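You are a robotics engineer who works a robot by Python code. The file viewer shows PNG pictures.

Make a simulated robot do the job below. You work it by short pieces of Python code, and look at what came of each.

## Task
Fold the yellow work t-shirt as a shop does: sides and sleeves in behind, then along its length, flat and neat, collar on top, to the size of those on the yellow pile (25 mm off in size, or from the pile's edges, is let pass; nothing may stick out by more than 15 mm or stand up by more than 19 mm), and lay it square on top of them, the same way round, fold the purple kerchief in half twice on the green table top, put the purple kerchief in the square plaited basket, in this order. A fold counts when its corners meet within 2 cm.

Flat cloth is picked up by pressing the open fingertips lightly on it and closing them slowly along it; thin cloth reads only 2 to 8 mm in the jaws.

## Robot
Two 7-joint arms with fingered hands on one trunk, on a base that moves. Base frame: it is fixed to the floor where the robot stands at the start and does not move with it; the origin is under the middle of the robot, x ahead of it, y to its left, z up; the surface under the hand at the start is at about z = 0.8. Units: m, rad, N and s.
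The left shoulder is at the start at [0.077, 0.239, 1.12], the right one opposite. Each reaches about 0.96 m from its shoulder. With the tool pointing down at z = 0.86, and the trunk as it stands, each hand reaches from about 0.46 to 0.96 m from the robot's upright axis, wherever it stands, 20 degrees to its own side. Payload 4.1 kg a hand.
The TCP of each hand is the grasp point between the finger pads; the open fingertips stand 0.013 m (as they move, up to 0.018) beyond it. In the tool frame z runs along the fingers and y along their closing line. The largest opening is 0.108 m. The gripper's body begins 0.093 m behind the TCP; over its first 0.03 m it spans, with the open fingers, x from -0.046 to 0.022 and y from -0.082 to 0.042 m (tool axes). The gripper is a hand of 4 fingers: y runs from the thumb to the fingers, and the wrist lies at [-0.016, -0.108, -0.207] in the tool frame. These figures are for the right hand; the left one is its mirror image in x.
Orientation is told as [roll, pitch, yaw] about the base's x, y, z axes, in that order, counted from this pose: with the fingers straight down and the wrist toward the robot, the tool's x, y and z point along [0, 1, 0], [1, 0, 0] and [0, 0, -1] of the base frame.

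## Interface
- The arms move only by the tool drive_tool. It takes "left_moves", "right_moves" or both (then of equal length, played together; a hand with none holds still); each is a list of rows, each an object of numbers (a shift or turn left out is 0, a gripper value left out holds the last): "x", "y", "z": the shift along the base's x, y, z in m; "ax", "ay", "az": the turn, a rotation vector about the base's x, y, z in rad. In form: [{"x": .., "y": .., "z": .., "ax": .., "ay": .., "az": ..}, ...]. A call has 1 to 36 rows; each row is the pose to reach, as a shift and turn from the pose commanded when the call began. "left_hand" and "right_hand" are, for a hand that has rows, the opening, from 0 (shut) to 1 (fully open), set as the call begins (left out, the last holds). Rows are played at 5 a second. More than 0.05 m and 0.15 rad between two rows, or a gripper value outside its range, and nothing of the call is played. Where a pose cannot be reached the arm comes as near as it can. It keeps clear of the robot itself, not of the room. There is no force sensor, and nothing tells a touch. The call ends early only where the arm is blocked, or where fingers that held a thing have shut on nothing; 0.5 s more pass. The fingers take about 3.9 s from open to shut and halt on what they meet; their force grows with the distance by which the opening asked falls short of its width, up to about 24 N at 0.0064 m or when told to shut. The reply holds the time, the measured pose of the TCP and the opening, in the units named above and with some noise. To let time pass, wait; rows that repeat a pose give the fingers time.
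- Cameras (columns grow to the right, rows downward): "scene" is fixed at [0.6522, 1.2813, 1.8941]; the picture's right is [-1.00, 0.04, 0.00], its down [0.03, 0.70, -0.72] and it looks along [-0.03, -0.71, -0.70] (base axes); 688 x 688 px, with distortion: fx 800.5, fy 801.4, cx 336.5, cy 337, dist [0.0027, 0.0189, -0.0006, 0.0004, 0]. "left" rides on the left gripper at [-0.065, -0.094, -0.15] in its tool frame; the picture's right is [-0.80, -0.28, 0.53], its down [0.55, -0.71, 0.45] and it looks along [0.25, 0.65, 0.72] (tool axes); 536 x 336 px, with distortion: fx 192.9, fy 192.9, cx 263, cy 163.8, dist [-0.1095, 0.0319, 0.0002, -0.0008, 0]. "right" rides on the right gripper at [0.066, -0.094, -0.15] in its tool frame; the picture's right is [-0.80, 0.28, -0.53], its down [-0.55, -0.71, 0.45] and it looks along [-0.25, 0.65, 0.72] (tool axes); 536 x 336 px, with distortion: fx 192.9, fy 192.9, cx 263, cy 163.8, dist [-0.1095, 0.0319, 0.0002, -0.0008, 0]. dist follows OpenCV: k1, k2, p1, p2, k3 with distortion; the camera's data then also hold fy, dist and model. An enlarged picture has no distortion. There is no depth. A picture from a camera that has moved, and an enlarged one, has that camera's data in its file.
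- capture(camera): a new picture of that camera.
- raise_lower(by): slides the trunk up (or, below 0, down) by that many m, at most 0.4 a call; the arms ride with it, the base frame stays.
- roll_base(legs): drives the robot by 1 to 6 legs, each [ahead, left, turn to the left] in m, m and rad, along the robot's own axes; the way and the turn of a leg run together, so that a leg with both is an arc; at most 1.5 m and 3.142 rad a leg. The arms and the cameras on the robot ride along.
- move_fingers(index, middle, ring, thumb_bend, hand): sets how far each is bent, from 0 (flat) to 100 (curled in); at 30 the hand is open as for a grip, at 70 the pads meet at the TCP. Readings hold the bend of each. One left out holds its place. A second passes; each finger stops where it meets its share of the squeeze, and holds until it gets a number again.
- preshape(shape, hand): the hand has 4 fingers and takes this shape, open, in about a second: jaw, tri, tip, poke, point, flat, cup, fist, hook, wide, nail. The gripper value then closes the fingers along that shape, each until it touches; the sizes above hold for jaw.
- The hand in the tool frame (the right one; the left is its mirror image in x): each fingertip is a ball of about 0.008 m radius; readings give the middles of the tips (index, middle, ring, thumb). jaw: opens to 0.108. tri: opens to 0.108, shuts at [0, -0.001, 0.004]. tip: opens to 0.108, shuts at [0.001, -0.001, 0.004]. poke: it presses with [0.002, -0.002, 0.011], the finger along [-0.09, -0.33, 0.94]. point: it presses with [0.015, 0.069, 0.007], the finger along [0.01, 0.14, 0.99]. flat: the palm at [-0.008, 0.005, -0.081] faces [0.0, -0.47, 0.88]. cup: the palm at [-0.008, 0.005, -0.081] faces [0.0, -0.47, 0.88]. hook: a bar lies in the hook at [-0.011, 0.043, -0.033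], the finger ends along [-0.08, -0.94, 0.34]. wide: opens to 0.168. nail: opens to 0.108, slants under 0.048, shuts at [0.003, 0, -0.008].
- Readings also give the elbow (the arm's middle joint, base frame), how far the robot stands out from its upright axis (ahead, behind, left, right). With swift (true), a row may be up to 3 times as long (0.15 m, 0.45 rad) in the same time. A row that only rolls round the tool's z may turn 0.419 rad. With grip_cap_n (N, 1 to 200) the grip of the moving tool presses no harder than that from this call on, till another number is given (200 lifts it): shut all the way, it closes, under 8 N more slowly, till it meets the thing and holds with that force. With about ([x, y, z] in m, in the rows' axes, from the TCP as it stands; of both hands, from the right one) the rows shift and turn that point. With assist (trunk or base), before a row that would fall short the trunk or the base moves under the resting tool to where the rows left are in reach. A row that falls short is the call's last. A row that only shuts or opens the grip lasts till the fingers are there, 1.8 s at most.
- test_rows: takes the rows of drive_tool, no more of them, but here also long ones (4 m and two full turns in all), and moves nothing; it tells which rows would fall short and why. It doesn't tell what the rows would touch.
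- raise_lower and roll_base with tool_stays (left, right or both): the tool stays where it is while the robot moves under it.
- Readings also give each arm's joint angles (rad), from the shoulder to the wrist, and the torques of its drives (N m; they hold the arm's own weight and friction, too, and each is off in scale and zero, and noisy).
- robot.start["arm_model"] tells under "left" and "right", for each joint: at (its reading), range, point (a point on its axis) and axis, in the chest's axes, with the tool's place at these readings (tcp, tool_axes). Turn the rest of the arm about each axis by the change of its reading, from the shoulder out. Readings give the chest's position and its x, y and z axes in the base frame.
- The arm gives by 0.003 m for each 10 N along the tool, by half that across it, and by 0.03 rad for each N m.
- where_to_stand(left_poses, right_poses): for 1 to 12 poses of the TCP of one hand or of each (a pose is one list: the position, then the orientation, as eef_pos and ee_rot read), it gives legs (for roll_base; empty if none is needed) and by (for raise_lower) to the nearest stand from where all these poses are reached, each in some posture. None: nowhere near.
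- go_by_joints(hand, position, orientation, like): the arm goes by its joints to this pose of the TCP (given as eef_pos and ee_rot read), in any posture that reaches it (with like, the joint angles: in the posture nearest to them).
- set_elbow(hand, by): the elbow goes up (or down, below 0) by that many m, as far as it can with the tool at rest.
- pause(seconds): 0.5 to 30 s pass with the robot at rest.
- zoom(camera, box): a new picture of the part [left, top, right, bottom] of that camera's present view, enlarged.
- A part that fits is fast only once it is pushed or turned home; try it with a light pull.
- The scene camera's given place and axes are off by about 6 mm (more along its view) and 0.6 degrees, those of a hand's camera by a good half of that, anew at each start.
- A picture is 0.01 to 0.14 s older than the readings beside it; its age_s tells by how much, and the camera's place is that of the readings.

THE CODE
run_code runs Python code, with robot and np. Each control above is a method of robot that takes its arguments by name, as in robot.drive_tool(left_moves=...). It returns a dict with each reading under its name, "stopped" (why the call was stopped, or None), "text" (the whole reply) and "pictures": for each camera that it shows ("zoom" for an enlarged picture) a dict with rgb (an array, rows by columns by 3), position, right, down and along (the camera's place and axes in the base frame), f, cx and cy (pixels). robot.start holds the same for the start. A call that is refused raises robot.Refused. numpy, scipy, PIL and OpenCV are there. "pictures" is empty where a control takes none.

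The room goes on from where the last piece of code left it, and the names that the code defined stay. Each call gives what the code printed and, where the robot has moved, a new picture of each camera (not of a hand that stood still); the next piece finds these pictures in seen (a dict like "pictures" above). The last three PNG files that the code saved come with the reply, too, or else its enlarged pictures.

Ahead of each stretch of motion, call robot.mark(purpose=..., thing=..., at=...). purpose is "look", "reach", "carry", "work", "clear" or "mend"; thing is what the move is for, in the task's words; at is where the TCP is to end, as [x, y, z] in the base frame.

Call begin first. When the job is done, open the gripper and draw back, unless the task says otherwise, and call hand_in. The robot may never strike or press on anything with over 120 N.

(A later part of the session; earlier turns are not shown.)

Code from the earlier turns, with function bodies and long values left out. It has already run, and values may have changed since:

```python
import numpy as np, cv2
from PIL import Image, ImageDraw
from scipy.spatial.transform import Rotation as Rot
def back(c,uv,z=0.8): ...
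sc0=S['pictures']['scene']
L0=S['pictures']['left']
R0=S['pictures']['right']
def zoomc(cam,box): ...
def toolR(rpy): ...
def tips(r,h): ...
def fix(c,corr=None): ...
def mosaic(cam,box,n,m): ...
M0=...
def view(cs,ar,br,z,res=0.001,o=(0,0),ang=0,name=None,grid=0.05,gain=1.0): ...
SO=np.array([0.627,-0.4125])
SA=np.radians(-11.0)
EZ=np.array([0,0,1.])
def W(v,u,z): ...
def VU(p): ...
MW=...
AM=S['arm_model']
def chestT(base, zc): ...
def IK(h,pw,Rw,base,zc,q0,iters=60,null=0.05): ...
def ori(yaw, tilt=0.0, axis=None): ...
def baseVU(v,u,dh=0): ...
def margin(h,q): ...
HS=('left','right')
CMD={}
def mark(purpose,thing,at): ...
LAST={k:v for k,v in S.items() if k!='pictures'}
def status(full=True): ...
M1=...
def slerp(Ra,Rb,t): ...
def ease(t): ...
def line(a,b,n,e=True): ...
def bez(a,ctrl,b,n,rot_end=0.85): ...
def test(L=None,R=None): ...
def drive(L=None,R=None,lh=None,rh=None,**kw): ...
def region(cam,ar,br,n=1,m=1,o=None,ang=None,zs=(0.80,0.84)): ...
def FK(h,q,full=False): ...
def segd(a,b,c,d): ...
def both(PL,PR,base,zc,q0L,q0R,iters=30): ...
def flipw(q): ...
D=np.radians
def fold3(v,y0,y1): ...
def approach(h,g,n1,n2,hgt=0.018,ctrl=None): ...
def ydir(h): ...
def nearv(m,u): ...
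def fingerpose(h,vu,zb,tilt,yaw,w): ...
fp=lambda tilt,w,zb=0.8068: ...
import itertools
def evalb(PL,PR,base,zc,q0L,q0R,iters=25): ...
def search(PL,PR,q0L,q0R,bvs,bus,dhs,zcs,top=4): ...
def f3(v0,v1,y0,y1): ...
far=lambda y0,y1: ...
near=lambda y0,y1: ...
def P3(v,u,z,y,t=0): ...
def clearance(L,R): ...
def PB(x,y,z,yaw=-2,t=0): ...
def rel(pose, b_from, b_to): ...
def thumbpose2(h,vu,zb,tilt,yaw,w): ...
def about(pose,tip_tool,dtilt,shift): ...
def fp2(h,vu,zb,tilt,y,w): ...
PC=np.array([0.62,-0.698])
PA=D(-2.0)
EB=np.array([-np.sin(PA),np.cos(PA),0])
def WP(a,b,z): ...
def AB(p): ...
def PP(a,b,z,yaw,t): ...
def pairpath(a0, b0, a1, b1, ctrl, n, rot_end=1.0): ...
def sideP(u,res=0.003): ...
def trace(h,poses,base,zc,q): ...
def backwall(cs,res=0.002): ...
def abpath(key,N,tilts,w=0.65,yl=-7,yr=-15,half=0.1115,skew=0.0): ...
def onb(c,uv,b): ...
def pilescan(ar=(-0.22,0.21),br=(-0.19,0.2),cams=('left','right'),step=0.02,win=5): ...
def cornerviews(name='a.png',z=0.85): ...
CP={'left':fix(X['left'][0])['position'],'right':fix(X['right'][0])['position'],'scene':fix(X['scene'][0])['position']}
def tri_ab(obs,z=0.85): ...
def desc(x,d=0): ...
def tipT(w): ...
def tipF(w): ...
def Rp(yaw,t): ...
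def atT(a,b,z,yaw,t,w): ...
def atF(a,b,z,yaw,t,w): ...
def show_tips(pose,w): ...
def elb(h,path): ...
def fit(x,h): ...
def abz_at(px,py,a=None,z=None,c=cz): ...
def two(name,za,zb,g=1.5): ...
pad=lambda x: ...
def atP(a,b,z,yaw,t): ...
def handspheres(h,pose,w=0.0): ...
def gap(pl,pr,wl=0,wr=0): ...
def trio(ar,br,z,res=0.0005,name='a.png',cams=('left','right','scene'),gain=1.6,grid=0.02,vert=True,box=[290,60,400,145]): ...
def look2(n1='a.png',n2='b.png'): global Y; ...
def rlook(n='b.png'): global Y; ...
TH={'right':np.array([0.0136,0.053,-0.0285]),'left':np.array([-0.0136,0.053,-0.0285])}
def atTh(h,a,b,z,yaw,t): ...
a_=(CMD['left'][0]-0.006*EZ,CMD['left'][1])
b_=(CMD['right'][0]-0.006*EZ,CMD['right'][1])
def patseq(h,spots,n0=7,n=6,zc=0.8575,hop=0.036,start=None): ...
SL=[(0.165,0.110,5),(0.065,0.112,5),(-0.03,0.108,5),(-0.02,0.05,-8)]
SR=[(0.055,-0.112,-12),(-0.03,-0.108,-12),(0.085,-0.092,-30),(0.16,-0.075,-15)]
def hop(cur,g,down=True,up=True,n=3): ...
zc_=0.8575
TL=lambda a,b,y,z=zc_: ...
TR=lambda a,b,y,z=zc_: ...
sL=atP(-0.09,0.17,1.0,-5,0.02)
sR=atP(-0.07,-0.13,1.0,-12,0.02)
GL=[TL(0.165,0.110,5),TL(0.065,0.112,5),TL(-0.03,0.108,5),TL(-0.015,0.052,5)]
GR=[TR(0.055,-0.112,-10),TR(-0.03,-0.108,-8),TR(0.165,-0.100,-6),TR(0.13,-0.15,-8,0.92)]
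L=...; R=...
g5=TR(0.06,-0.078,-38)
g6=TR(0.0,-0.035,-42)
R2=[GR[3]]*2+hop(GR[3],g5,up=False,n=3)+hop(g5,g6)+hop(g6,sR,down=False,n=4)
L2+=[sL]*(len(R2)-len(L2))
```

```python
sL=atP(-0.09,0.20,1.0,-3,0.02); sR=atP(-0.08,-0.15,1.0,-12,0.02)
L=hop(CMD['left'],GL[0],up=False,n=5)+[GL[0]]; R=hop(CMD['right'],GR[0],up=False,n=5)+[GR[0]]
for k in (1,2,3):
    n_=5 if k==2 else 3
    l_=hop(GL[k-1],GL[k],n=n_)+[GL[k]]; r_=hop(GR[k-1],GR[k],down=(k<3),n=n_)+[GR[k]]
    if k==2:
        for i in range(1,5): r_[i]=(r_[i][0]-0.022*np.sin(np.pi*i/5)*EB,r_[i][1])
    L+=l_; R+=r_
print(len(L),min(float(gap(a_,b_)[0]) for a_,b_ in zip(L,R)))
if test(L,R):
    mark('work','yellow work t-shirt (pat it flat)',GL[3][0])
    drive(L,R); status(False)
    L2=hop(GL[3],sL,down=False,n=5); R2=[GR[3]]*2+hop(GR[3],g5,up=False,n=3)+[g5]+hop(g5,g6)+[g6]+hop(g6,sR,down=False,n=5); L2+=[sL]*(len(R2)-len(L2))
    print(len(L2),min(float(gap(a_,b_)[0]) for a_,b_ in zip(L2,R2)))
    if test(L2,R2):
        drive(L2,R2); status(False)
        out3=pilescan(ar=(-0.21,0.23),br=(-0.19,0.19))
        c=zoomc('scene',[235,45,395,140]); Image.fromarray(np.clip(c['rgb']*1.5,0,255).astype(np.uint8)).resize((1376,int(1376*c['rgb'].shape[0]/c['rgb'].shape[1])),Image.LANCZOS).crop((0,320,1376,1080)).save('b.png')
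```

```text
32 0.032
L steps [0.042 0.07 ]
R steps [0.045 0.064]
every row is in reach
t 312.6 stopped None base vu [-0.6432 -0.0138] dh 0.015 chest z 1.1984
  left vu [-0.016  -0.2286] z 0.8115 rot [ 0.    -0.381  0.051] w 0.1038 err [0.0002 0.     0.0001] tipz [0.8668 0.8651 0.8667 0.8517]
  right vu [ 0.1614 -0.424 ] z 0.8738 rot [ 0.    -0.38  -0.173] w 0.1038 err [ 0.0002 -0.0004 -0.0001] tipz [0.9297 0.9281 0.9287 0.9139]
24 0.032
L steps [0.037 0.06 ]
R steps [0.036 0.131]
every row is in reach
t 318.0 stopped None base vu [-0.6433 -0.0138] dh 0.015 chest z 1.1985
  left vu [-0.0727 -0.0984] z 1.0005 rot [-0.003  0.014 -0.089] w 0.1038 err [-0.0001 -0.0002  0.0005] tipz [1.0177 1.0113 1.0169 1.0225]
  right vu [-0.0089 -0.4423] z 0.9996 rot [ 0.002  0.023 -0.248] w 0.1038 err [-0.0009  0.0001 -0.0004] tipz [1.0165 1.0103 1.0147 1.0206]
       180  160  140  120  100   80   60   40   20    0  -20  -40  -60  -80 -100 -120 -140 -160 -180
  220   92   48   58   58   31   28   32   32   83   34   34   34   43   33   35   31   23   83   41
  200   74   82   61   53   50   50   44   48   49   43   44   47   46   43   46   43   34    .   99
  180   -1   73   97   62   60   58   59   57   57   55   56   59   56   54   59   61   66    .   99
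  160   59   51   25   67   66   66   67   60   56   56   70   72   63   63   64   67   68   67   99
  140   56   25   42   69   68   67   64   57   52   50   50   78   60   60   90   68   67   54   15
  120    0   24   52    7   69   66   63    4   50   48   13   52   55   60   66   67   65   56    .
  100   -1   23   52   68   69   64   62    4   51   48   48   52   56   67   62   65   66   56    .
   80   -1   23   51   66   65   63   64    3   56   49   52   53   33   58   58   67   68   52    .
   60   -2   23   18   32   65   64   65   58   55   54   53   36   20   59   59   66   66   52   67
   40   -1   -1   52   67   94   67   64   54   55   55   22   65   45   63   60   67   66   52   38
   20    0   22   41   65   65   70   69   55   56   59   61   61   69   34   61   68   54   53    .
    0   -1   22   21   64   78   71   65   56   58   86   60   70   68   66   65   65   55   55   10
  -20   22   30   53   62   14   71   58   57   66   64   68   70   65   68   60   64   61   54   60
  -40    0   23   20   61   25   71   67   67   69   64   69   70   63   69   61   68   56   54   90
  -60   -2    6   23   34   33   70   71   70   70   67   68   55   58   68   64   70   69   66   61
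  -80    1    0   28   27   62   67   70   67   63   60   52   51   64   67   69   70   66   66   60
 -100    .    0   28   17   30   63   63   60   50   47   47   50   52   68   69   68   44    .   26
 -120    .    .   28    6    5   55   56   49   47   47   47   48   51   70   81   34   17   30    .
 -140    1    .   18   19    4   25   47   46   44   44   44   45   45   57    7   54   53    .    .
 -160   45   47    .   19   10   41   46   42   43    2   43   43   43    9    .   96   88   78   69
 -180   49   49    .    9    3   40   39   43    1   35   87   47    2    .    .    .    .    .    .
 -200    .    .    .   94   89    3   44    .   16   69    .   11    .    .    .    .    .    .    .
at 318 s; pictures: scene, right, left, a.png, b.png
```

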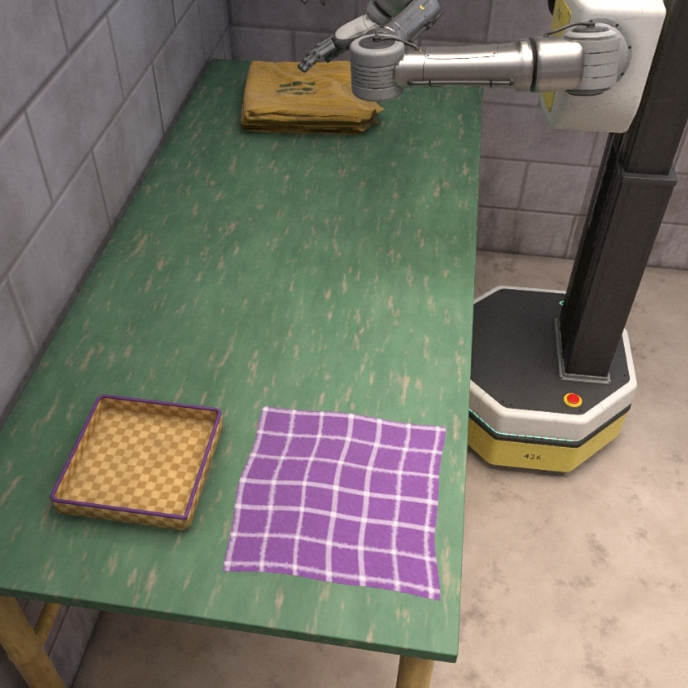

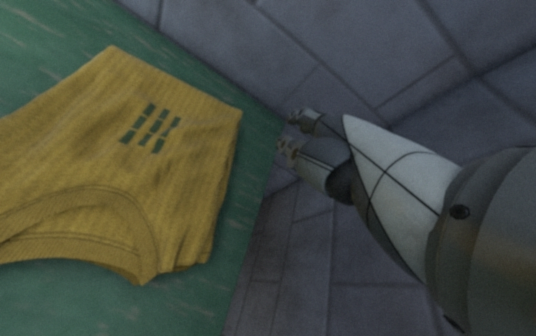

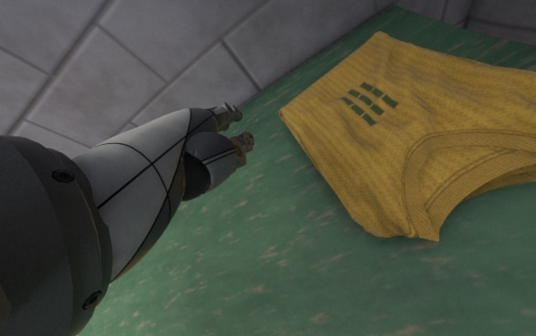

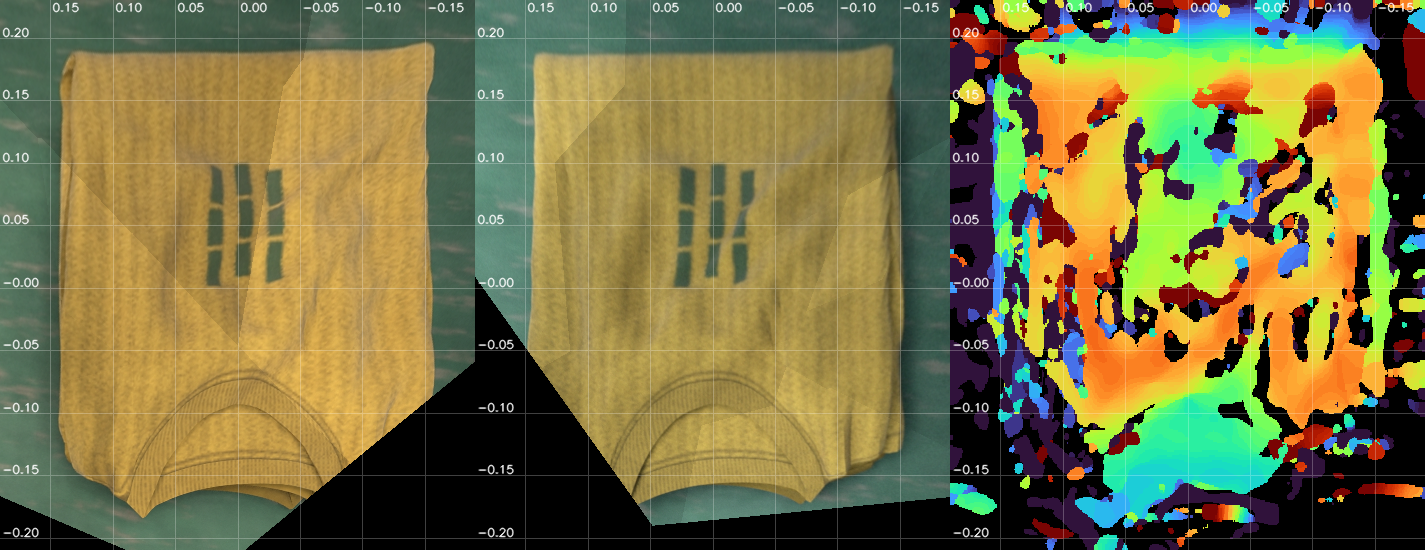

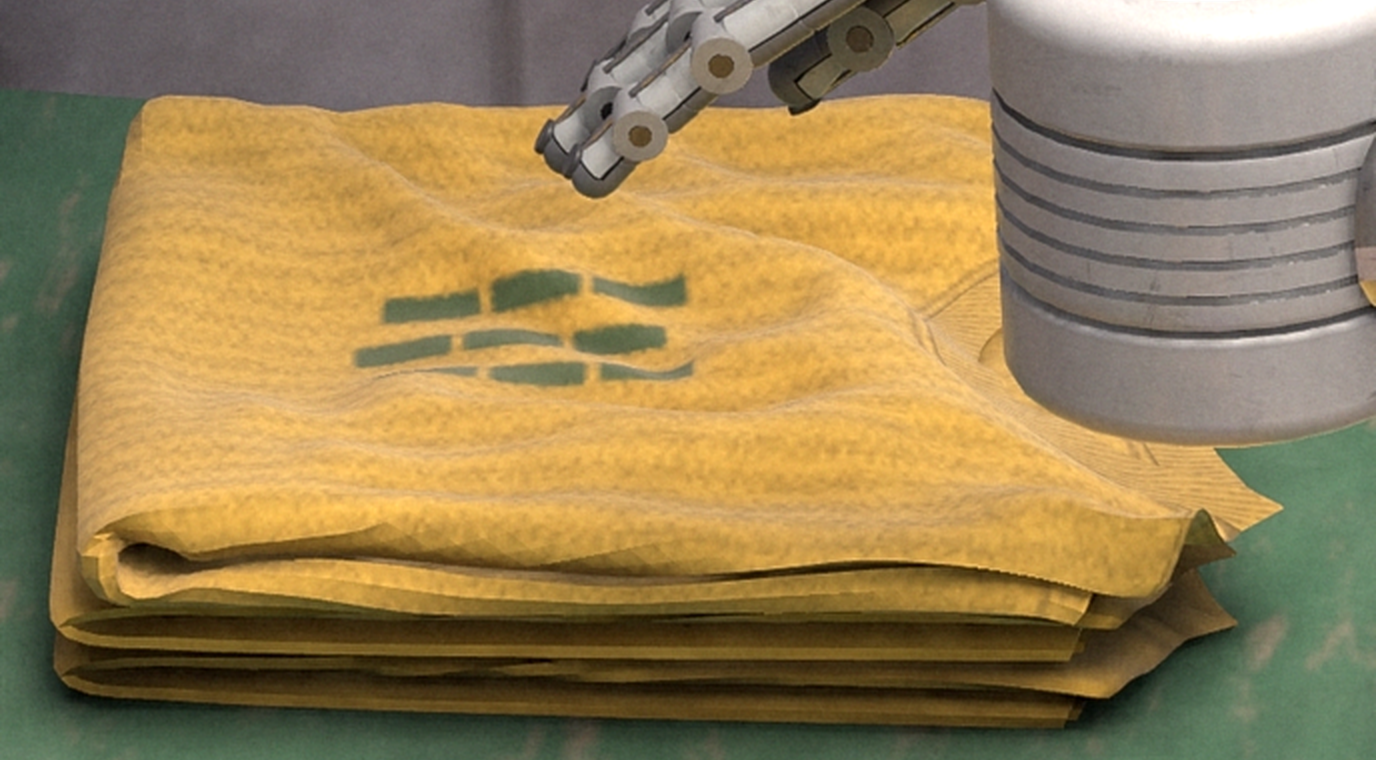

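```python
X3=out3[0]
for h in HS: CP[h]=fix(X3[h][0])['position']; print(h,AB(CP[h]),CP[h][2])
iL=view(region('left',(-0.19,0.2),(0.11,0.16),3,2,o=PC,ang=PA,zs=(0.82,0.87)),(-0.19,0.21),(0.10,0.17),0.852,0.0003,o=PC,ang=PA,gain=1.8,grid=0.01)
iR=view(region('right',(-0.19,0.2),(-0.17,-0.11),2,2,o=PC,ang=PA,zs=(0.82,0.87)),(-0.19,0.21),(-0.17,-0.10),0.852,0.0003,o=PC,ang=PA,gain=1.9,grid=0.01)
Image.fromarray(np.hstack([iL,iR])).save('a.png')
def edgeb(h,br,side,z):
    im=view(X3[h],(-0.15,0.19),br,z,0.0005,o=PC,ang=PA,grid=0).astype(float); m=(im[...,0]>im[...,1]*0.93)&(im[...,0]>im[...,2]*1.4)
    o=[]
    for i in range(0,m.shape[0],40):
        j=np.where(m[i:i+8].mean(0)>0.5)[0]; o.append(br[1]-0.0005*(j.min() if side>0 else j.max()+1) if len(j) else np.nan)
    return np.array(o)
print('a    ',np.round(0.19-0.02*np.arange(17),3))
for z in (0.845,0.858):
    l_=edgeb('left',(0.1,0.18),1,z); r_=edgeb('right',(-0.18,-0.1),-1,z); print(z,'L',np.round(l_,3),'\n      R',np.round(r_,3),'\n      w',np.round(l_-r_,3))
```

```text
left [-0.1855  0.1419] 1.1531102832167224
right [-0.1559 -0.063 ] 1.1520054146705323
a     [ 0.19  0.17  0.15  0.13  0.11  0.09  0.07  0.05  0.03  0.01 -0.01 -0.03 -0.05 -0.07 -0.09 -0.11 -0.13]
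0.845 L [0.137 0.142 0.141 0.142 0.142 0.142 0.142 0.143 0.143 0.143 0.143 0.143 0.142 0.142 0.143 0.143 0.138] 
      R [-0.145 -0.145 -0.147 -0.146 -0.148 -0.15  -0.152 -0.152 -0.153 -0.154 -0.155 -0.154 -0.151 -0.151 -0.152 -0.154 -0.143] 
      w [0.282 0.287 0.288 0.288 0.29  0.292 0.294 0.295 0.296 0.297 0.298 0.297 0.293 0.294 0.296 0.298 0.281]
0.858 L [  nan 0.139 0.142 0.141 0.142 0.142 0.142 0.143 0.143 0.144 0.143 0.143 0.142 0.142 0.143 0.144 0.139] 
      R [   nan -0.142 -0.141 -0.144 -0.144 -0.145 -0.147 -0.148 -0.149 -0.15  -0.151 -0.151 -0.147 -0.148 -0.149 -0.151 -0.145] 
      w [  nan 0.28  0.284 0.284 0.285 0.287 0.29  0.291 0.292 0.293 0.294 0.294 0.29  0.29  0.292 0.294 0.284]
at 318 s; pictures: a.png
```

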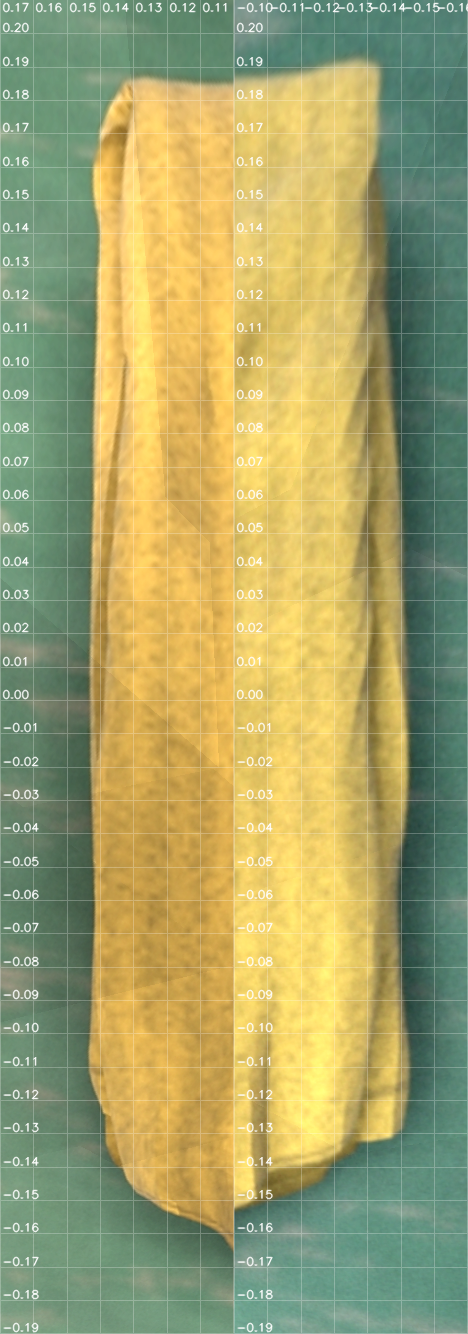

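```python
pr=np.array(LAST['right_eef_pos']); tt=(tips(LAST,'right')-pr)@toolR(LAST['right_ee_rot']); print(np.round(tt,4))
TH['right']=tt[3]
def side(a,b,z=0.8478): return atTh('right',a,b,z,0,-0.01)
p_,R_=side(-0.035,-0.147); print([np.round(np.r_[AB(p_+R_@t_),(p_+R_@t_)[2]],4) for t_ in tt])
o1=side(-0.03,-0.172); i1=side(-0.03,-0.146); o2=side(-0.118,-0.170); i2=side(-0.118,-0.146)
R=bez(CMD['right'],[o1[0]+0.13*EZ,o1[0]+0.04*EZ],o1,8,0.8)+line(o1,i1,3,False)+[i1]+line(i1,o1,2,False)+line(o1,o2,3)+line(o2,i2,3,False)+[i2]+line(i2,o2,2,False)
sR=atP(-0.08,-0.17,0.99,-8,0.02)
R+=bez(o2,[o2[0]+0.07*EZ],sR,6)
elb('right',R[::3])
if test(None,R):
    mark('work','yellow work t-shirt (square its right edge)',i2[0])
    drive(None,R); status(False)
    X3['right']=region('right',(-0.19,0.2),(-0.17,-0.11),2,2,o=PC,ang=PA,zs=(0.82,0.87)); print(AB(fix(X3['right'][0])['position']))
    iR2=view(X3['right'],(-0.19,0.21),(-0.17,-0.10),0.852,0.0003,o=PC,ang=PA,gain=1.9,grid=0.01)
    Image.fromarray(np.hstack([iR,iR2])).save('a.png')
    print(np.round(edgeb('right',(-0.18,-0.1),-1,0.845),3))
```

```text
[[ 0.0125  0.104  -0.0273]
 [-0.0111  0.1144 -0.0214]
 [-0.0349  0.1056 -0.0256]
 [ 0.0141  0.0532 -0.0302]]
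[array([ 0.0158, -0.1486,  0.8454]), array([ 0.0263, -0.1722,  0.8396]), array([ 0.0174, -0.196 ,  0.8437]), array([-0.035 , -0.147 ,  0.8478])]
right 0 [ 1.28  1.57 -1.43  1.64 -1.68  0.77 -2.62] 0.0 elbow [-0.403  -0.5978] 1.283 wrist [-0.1124 -0.464 ] 1.195
right 3 [ 0.96  1.4  -1.44  1.45 -1.62  0.38 -2.94] 0.0 elbow [-0.3786 -0.5939] 1.197 wrist [-0.1142 -0.4945] 1.023
right 6 [ 0.9   1.58 -1.48  1.7  -1.85  0.31 -2.7 ] 0.0 elbow [-0.435 -0.616] 1.232 wrist [-0.2012 -0.5076] 1.023
right 9 [ 1.18  1.61 -1.39  1.65 -1.64  0.7  -2.74] 0.0 elbow [-0.421 -0.606] 1.276 wrist [-0.1283 -0.4865] 1.175
R steps [0.043 0.039]
right hand would fall short: row 7, 8, 15 (row 7: joint 7 at its end (1 is at the shoulder); short by 0.012 m and 0.017 rad; another posture of the arm reaches the last pose; with assist the robot looks for a place from which the rows are in reach)
at 318 s; pictures: scene
```

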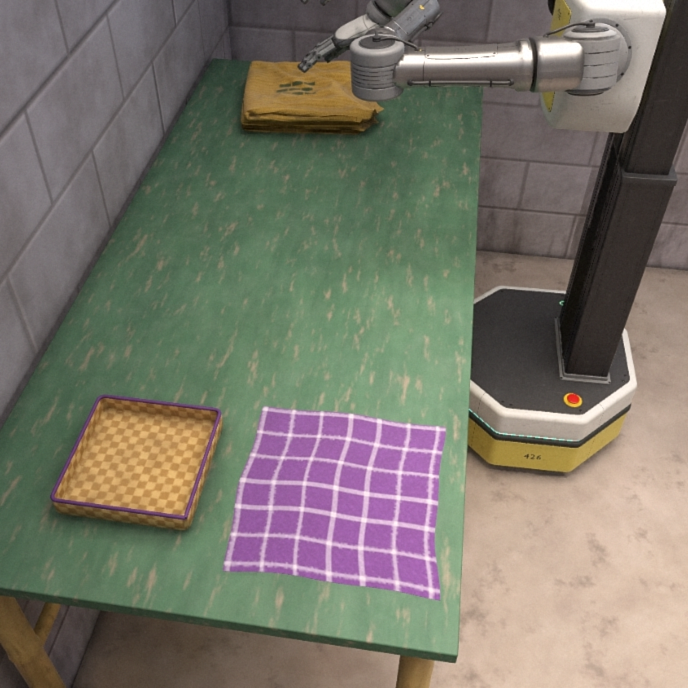

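```python
def side(a,b,z=0.8475): return atTh('right',a,b,z,-0.5,-0.085)
p_,R_=side(-0.035,-0.147); print([np.round(np.r_[AB(p_+R_@t_),(p_+R_@t_)[2]],4) for t_ in tt])
o1=side(-0.032,-0.170); i1=side(-0.032,-0.145); o2=side(-0.118,-0.170); i2=side(-0.118,-0.145)
R=bez(CMD['right'],[o1[0]+0.13*EZ,o1[0]+0.04*EZ],o1,8,0.8)+line(o1,i1,3,False)+[i1]+line(i1,o1,2,False)+line(o1,o2,3)+line(o2,i2,3,False)+[i2]+line(i2,o2,2,False)
R+=bez(o2,[o2[0]+0.07*EZ],sR,6)
if test(None,R):
    mark('work','yellow work t-shirt (square its right edge)',i2[0])
    drive(None,R); status(False)
    X3['right']=region('right',(-0.19,0.2),(-0.17,-0.11),2,2,o=PC,ang=PA,zs=(0.82,0.87)); print(AB(fix(X3['right'][0])['position']))
    iR2=view(X3['right'],(-0.19,0.21),(-0.17,-0.10),0.852,0.0003,o=PC,ang=PA,gain=1.9,grid=0.01)
    Image.fromarray(np.hstack([iR,iR2])).save('a.png')
    print(np.round(edgeb('right',(-0.18,-0.1),-1,0.845),3))
```

```text
[array([ 0.0158, -0.149 ,  0.8489]), array([ 0.0265, -0.1727,  0.8439]), array([ 0.0172, -0.1965,  0.8474]), array([-0.035 , -0.147 ,  0.8475])]
R steps [0.044 0.042]
every row is in reach
t 324.3 stopped None base vu [-0.6433 -0.0138] dh 0.015 chest z 1.1985
  left vu [-0.0726 -0.0982] z 1.0005 rot [-0.003  0.014 -0.089] w 0.1038 err [-0.     -0.      0.0005] tipz [1.0177 1.0113 1.0169 1.0225]
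  right vu [-0.0053 -0.4628] z 0.9900 rot [ 0.     0.021 -0.175] w 0.1038 err [-0.0006 -0.0007  0.    ] tipz [1.0071 1.001  1.0054 1.0111]
[-0.1619 -0.0893]
[-0.143 -0.143 -0.147 -0.147 -0.148 -0.15  -0.151 -0.15  -0.15  -0.151 -0.152 -0.15  -0.147 -0.146 -0.148 -0.146 -0.14 ]
at 324 s; pictures: scene, right, a.png
```

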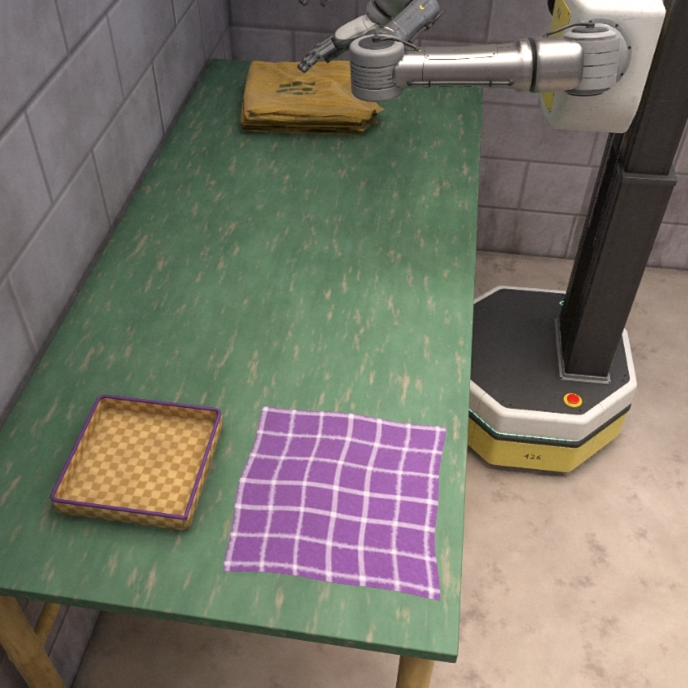

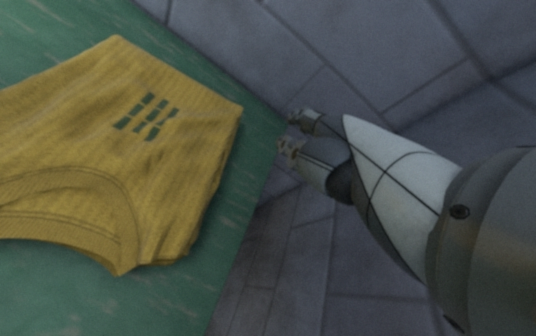

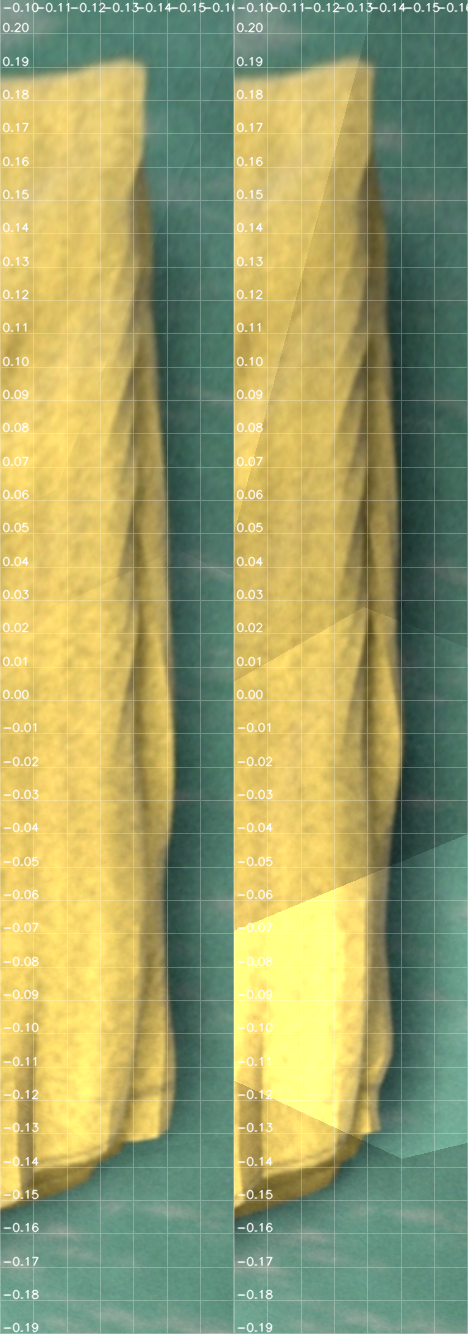

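```python
out4=pilescan(ar=(-0.21,0.23),br=(-0.19,0.19),win=7)
KS=mosaic('scene',[210,390,460,615],3,3); BS=mosaic('scene',[40,385,235,545],2,2)
view(KS+BS,(-0.42,0.30),(0.72,1.18),0.801,0.0006,o=SO,ang=SA,name='b.png',grid=0.05);
```

```text
180  160  140  120  100   80   60   40   20    0  -20  -40  -60  -80 -100 -120 -140 -160 -180
  220    .   88   62   89   30   32   26   25   22   25   26   22   23   23   29   23    .   -2   41
  200   -2   -1   51   51   42   49   42   50   50   43   43   42   41   41   42   42    .    .   99
  180   -2   -1   97   63   60   60   60   52   57   56   57   59   56   54   57   61   67    .   99
  160   -1   54   25   68   68   66   75   74   73   72   72   74   64   64   62   66   67   67   99
  140    .   34   41   69   69   81   90   88   86   87   87   88   91   89   78   67   67   67    .
  120   -1   34   55   38   69   94   64   99   98   49   99   54   57   91   66   67   65   56    .
  100   -2   25   55   68   69   63   62    0   24   49   49   52   56    .   67   66   66   56    .
   80   -2   25   53   67   65   63   63    5   56   51   52   54    .   59   59   67   67   53    .
   60   -2   11   43   56   65   64   64   57   56   55   53   36   20   59   60   67   66   53    .
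   40   24   24   10   66   65   66   63   55   56   55   27   65   21    .   60   69   66   53    .
   20   -2   24   44   65   65   69   69   55   56   82   61   62   69    .   61   69   56   55    .
    0   -2   24   21   63    .   21   55   57   57   58   59   61   67   66   64   66   57   57    .
  -20    .   24   18   61   60   21   21   57    .   60   70   70   66   67   64   72   65   57    .
  -40    .    .    7   61   60   55   70    .   70   69   69    .   68   68   63   72    .    .    .
  -60   -2    .   27    .   35   55   70   70   70   69   69   55    .   68   64   71   68   68    .
  -80    .    .   28    .    .   54   69   67   62   60   51   51    .   68   71   71   68   68    .
 -100    .    .   28    .    .    .    .    .   49   47   48   50   52   69   71   71    .    .    .
 -120    .    .   28    .    .    .    .   47   47   47   47   48   50   51   80    .    .    .    .
 -140    .    .    .   19    .    .    .   45   43   44   44   45   45   13   14    .    .    .    .
 -160   36    .    .    .    .    .   38   38   42   12   46   43   43   15    .    .    .    .    .
 -180   49   48    .    .    6   40   39   38   29   -1   34    2    1    .    .    .    .    .    .
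 -200    .    .    .    .    .    3    .    .   42   76   54   24   -2    .    .    .    .    .    .
at 324 s; pictures: a.png, b.png
```

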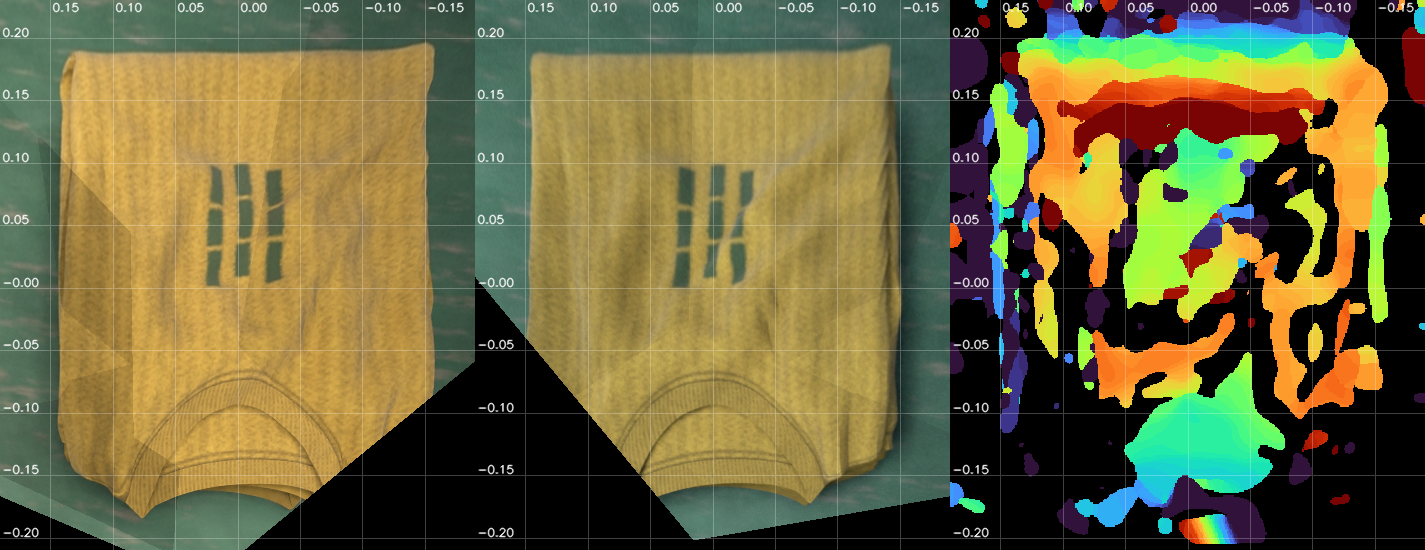

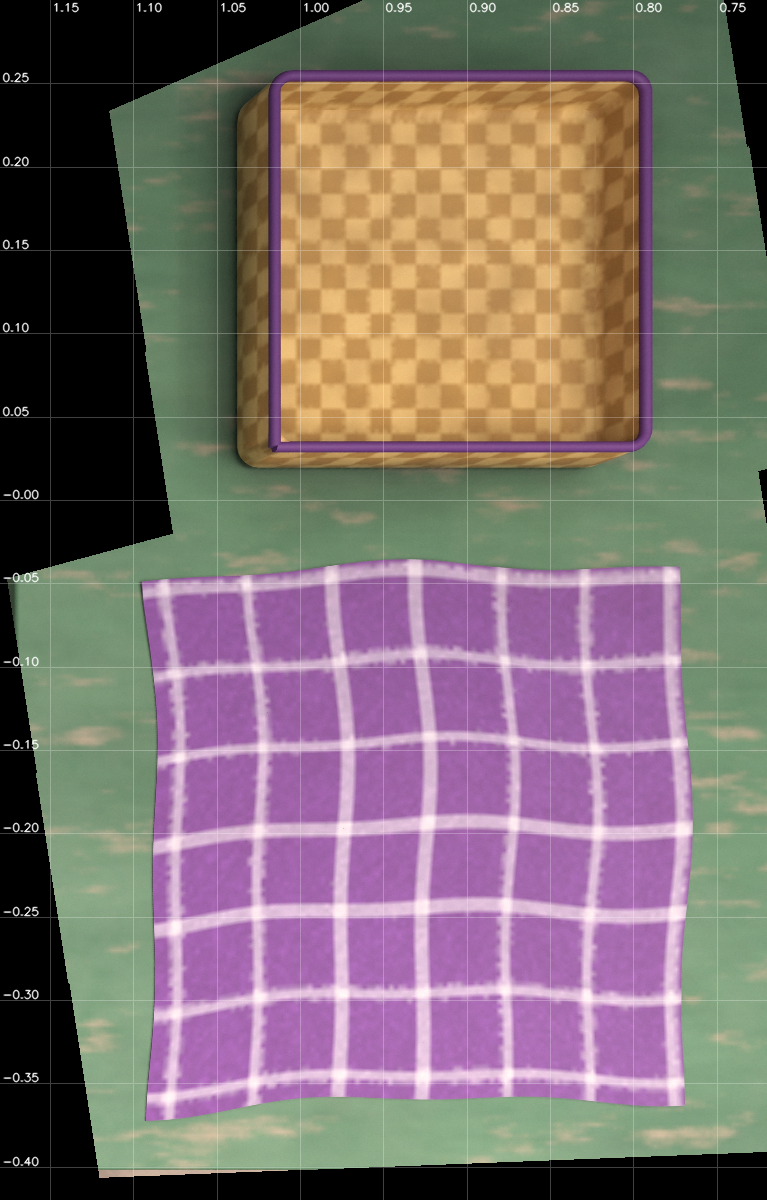

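```python
print('scene',VU(CP['scene']))
for k,c in (('R0',R0),('L0',L0)): print(k,VU(c['position']),c['position'][2])
ims=[np.array(Image.fromarray(R0['rgb']).resize((804,504))),np.array(Image.fromarray(L0['rgb']).resize((804,504)))]
v1=view(M0['right'],(-0.7,0.45),(0.9,2.0),0.80,0.0023,o=SO,ang=SA,grid=0.1,gain=1.3)
v2=view(MW['right'],(-0.7,0.45),(0.9,2.0),0.80,0.0023,o=SO,ang=SA,grid=0.1,gain=1.3)
v3=view(M1['right'],(-0.7,0.45),(0.9,2.0),0.80,0.0023,o=SO,ang=SA,grid=0.1,gain=1.3)
row2=np.hstack([v1,v2,v3]); row2=np.pad(row2,((0,0),(0,1608-row2.shape[1]),(0,0)))
Image.fromarray(np.vstack([np.hstack(ims),row2])).save('a.png')
```

```text
scene [-0.3019  1.6665]
R0 [-0.1607  0.3793] 1.2709
L0 [-0.3505  0.7289] 1.185
at 324 s; pictures: a.png
```

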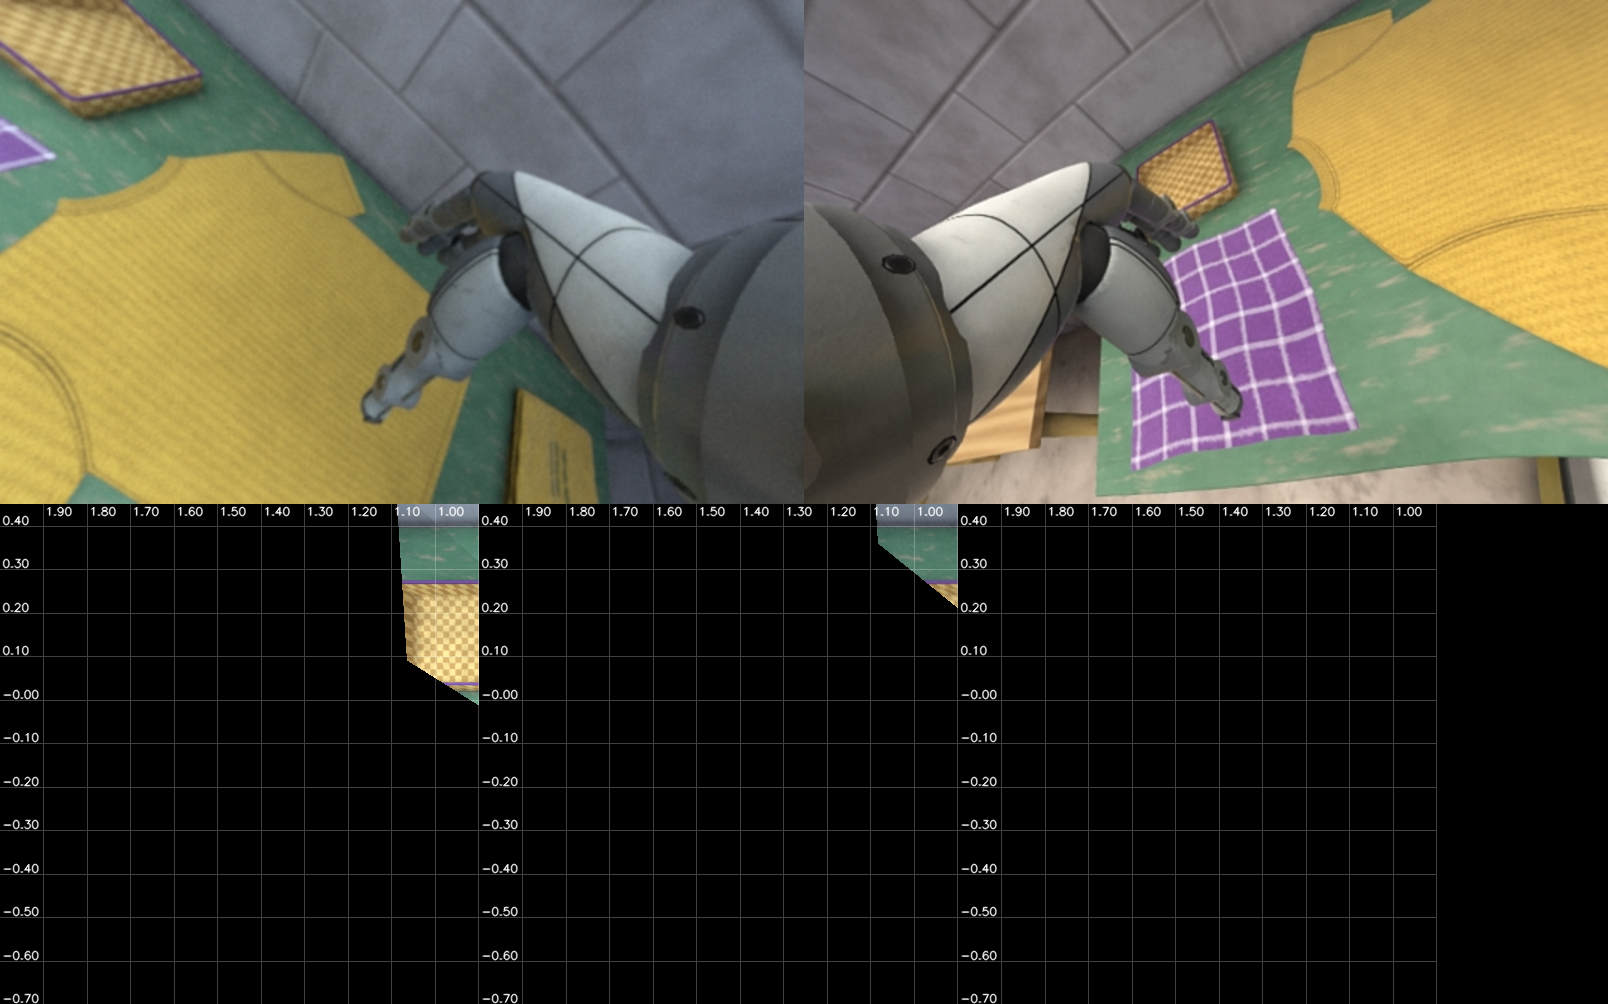

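```python
cL=fix(dict(L0,cam='left'))
for z in (0.80,0.75,0.70,0.6):
    print(z,[VU(back(cL,[[(x-804)/1.5,y/1.5]],z)[0]) for x,y in ((1031,447),(950,463),(1044,350))])
print('green corner',VU(back(cL,[[(1096-804)/1.5,496/1.5]],0.8)[0]),VU(back(cL,[[(1102-804)/1.5,345/1.5]],0.8)[0]))
cs0=fix(dict(sc0,cam='scene'))
for z in (0.8,0.75,0.7): print('scene bottom',z,[VU(back(cs0,[[x,687]],z)[0]) for x in (0,200,450)])
print('table corners scene',[VU(back(cs0,[p_],0.8)[0]) for p_ in ([457,655],[0,588],[482,78],[467,430])])
i1=view(M0['left'],(-0.6,0.3),(0.7,1.7),0.80,0.0012,o=SO,ang=SA,grid=0.1,gain=1.3); Image.fromarray(i1).save('a.png')
print(LAST['text'][-1500:])
```

```text
0.8 [array([-0.3189,  1.36  ]), array([-0.3235,  1.6964]), array([-0.1239,  1.3634])]
0.75 [array([-0.3147,  1.4416]), array([-0.3199,  1.8216]), array([-0.0944,  1.4455])]
0.7 [array([-0.3104,  1.5232]), array([-0.3163,  1.9469]), array([-0.0649,  1.5275])]
0.6 [array([-0.302 ,  1.6864]), array([-0.3091,  2.1973]), array([-0.006 ,  1.6916])]
green corner [-0.4005  1.1672] [-0.1617  1.1661]
scene bottom 0.8 [array([0.2026, 1.3053]), array([-0.0614,  1.2654]), array([-0.3928,  1.2142])]
scene bottom 0.75 [array([0.2257, 1.2887]), array([-0.0504,  1.247 ]), array([-0.397 ,  1.1935])]
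scene bottom 0.7 [array([0.2489, 1.2721]), array([-0.0393,  1.2286]), array([-0.4012,  1.1727])]
table corners scene [array([-0.4002,  1.1691]), array([0.2663, 1.1711]), array([-0.3962, -0.5286]), array([-0.4   ,  0.7696])]
time: 324.3
left_eef_pos: [0.537, -0.495, 1.0005]
left_ee_rot: [-0.003, 0.014, -0.089]
left_width: 0.1038
left_shape: flat
left_bend: [0.0, 0.0, 0.0, 70.0]
left_fingertips: [[-0.0133, 0.1039, -0.0266], [0.0106, 0.1148, -0.0204], [0.0352, 0.105, -0.026], [-0.0137, 0.0531, -0.0307]]
left_joint angles: [1.471, 0.419, -1.339, 2.014, 0.888, -1.756, 1.918]
left_joint torques: [21.67, 4.94, 9.58, -0.04, -1.73, -0.16, 0.11]
left_elbow: [0.505, -0.132, 1.192]
right_eef_pos: [0.5335, -0.8658, 0.99]
right_ee_rot: [0.0, 0.021, -0.175]
right_width: 0.1038
right_shape: flat
right_bend: [0.0, 0.0, 0.0, 70.0]
right_fingertips: [[0.0125, 0.104, -0.0273], [-0.0111, 0.1144, -0.0214], [-0.0349, 0.1056, -0.0256], [0.0144, 0.0535, -0.0302]]
right_joint angles: [1.267, 1.597, -1.424, 1.616, -1.599, 0.744, -2.754]
right_joint torques: [16.62, 8.11, 10.51, -2.33, 0.73, -0.98, -0.3]
right_elbow: [0.109, -0.922, 1.286]
right joints allow a turn about the tool's z of: [6.109, 0.0]
trunk travel left (down, up): [-0.705, 0.235]
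robot x, y, heading: [-0.0071, -0.3033, -0.177]
stands out: [0.75, 0.29, 0.32, 0.66]
chest position: [-0.0015, -0.3066, 1.1985]
chest axes: [[0.985, -0.1723, -0.0042], [0.1723, 0.985, 0.0021], [0.0038, -0.0028, 1.0]]
at 324 s; pictures: a.png
```

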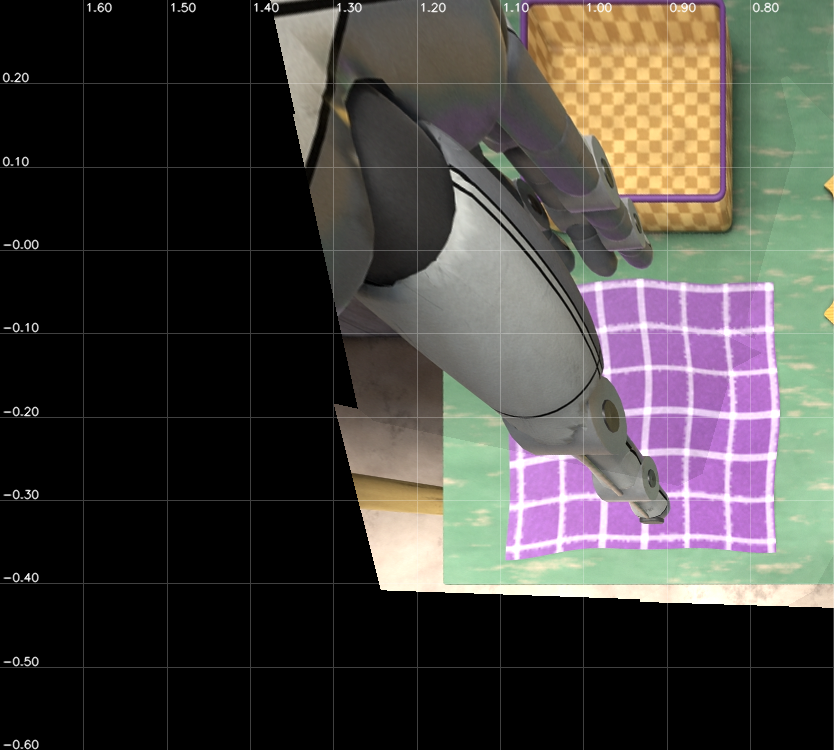

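```python
def Rt(yaw,t,roll=0.0):
    y=SA+D(yaw); R_=ori(y,t,np.array([-np.sin(y),np.cos(y),0])); fw=np.array([np.cos(y),np.sin(y),0])
    return Rot.from_rotvec(fw*roll).as_matrix()@R_
def Q(v,u,z,yaw,t,roll=0.0): return (W(v,u,z),Rt(yaw,t,roll))
def evalb2(PL,PR,base,zc,q0L,q0R):
    q={'left':q0L,'right':q0R}; score=9; dmin=9; cp,cR=chestT(base,zc); dch=9
    for k,(a,b) in enumerate(zip(PL,PR)):
        seg={}
        for h,(p,R_) in (('left',a),('right',b)):
            q[h],e,pts=IK(h,p,R_,base,zc,q[h],iters=60 if k==0 else 30)
            if e>0.002: return -1,None
            m=margin(h,q[h]); m[3]=min(2.5*(2.513-q[h][3]),q[h][3]-0.45); score=min(score,m.min(),(pts[3][2]-0.90)*5)
            seg[h]=[(pts[2],pts[3]),(pts[3],pts[5])]
            dch=min(dch,segd(pts[3],pts[5],cp+cR@np.array([0.03,0.07,-0.1]),cp+cR@np.array([0.03,-0.07,-0.1])))
        dmin=min(dmin,min(segd(*s,*t) for s in seg['left'] for t in seg['right']))
    return min(score,(dmin-0.13)*8,(dch-0.17)*8),(round(dmin,2),round(dch,2),np.round(q['left'],2),np.round(q['right'],2))
def search2(PL,PR,bvs,bus,dhs,zcs,top=4,qs=None):
    qs=qs or (np.array(LAST['left_joint angles']),np.array(LAST['right_joint angles'])); out=[]
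    for bv,bu,dh,zc in itertools.product(bvs,bus,dhs,zcs):
        s,i=evalb2(PL,PR,baseVU(bv,bu,D(dh)),zc,*qs)
        if s>0: out.append((s,bv,bu,dh,zc,i))
    out.sort(key=lambda x:-x[0])
    for o in out[:top]: print('   %.2f'%o[0],*o[1:5],*o[5])
    print('   n',len(out)); return out
import time; t0=time.time()
print('fold 1 at the front')
f1=lambda u,y:[Q(-0.36,u,0.812,y,-0.05),Q(-0.41,u,0.812,y,-0.05),Q(-0.40,u,0.795,y,-0.65),Q(-0.26,u,0.90,y,-0.1),Q(-0.105,u,0.815,y,0.45)]
o1_=search2(f1(1.075,0),f1(0.79,0),[-0.80,-0.88,-0.96],[0.93],[0],[1.1,1.2,1.3])
print(time.time()-t0)
def f2(v,y,s=1,roll=0,te=0.4): return [Q(v,1.08,0.812,y,-0.05*s,0),Q(v,1.17,0.812,y,-0.05*s,0),Q(v,1.165,0.795,y,-0.65*s,0),Q(v,1.02,0.90,y,-0.1*s,roll/2),Q(v,0.885,0.815,y,te*s,roll)]
for nm,PL_,PR_ in (('P2',f2(-0.108,-110,1,-0.25,0.3),f2(-0.235,-68,1,0.25,0.3)),('P1a',f2(-0.108,-85),f2(-0.235,75,-1)),('P1b',f2(-0.235,-75),f2(-0.108,80,-1))):
    print(nm,[float(gap(a_,b_,0.02,0.02)[0]) for a_,b_ in zip(PL_,PR_)])
    if nm=='P2': search2(PL_,PR_,[-0.66,-0.76],[1.3,1.45,1.6],[-40,-55,-70],[1.2,1.3])
    else: search2(PL_,PR_,[-0.70,-0.80],[0.8,0.95,1.1],[-10,10,30],[1.2,1.3])
    print(time.time()-t0)
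```

```text
fold 1 at the front
   n 0
0.5893094539642334
P2 [0.029, 0.029, 0.078, 0.071, 0.064]
   n 0
2.90848708152771
P1a [0.047, 0.047, 0.029, 0.045, 0.053]
   n 0
4.024150371551514
P1b [0.042, 0.042, 0.057, 0.043, 0.029]
   n 0
5.032979965209961
at 324 s; pictures: none, as the robot has not moved
```

```python
print(robot.start['arm_model']['left'] if False else [j['range'] for j in AM['left']['joints']] if 'joints' in AM['left'] else AM['left'].keys())
def dbg(h,P_,base,zc,q=None):
    q=np.array(LAST[h+'_joint angles']) if q is None else q
    for k,(p,R_) in enumerate(P_):
        q,e,pts=IK(h,p,R_,base,zc,q,iters=80); print(' ',h,k,np.round(q,2),'e %.4f'%e,'elb z %.2f'%pts[3][2],'m %.2f'%margin(h,q).min())
    return q
for h,u in (('left',1.075),('right',0.79)): dbg(h,f1(u,0),baseVU(-0.88,0.93,0),1.2)
```

```text
dict_keys(['at', 'range', 'point', 'axis', 'slides', 'tcp', 'tool_axes'])
  left 0 [ 0.69  0.88 -1.32  2.27  0.16 -1.47  1.57] e 0.0000 elb z 1.02 m 0.25
  left 1 [ 0.48  0.81 -1.19  2.37  0.03 -1.6   1.44] e 0.0000 elb z 0.96 m 0.14
  left 2 [-0.05  0.58 -0.95  2.07 -0.97 -1.04  1.42] e 0.0000 elb z 0.87 m 0.44
  left 3 [ 0.77  0.8  -1.01  2.14  0.36 -1.51  1.32] e 0.0000 elb z 1.03 m 0.37
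  left 4 [ 1.21  0.44 -1.2   0.91  1.2  -1.25  0.72] e 0.0000 elb z 1.10 m 0.76
  right 0 [ 1.27  0.9  -1.62  2.13 -2.62  1.28 -1.37] e 0.0000 elb z 1.18 m 0.25
  right 1 [ 1.29  0.88 -1.69  2.27 -2.67  1.4  -1.23] e 0.0000 elb z 1.18 m 0.19
  right 2 [ 1.6   0.02 -2.54  2.16 -2.79  1.98 -0.06] e 0.0169 elb z 1.17 m 0.03
  right 3 [ 1.5   0.94 -1.64  1.93 -2.38  1.1  -1.53] e 0.0000 elb z 1.26 m 0.48
  right 4 [ 1.33  0.4  -1.44  0.41 -1.52  1.12 -2.88] e 0.0000 elb z 1.13 m 0.13
at 324 s; pictures: none, as the robot has not moved
```

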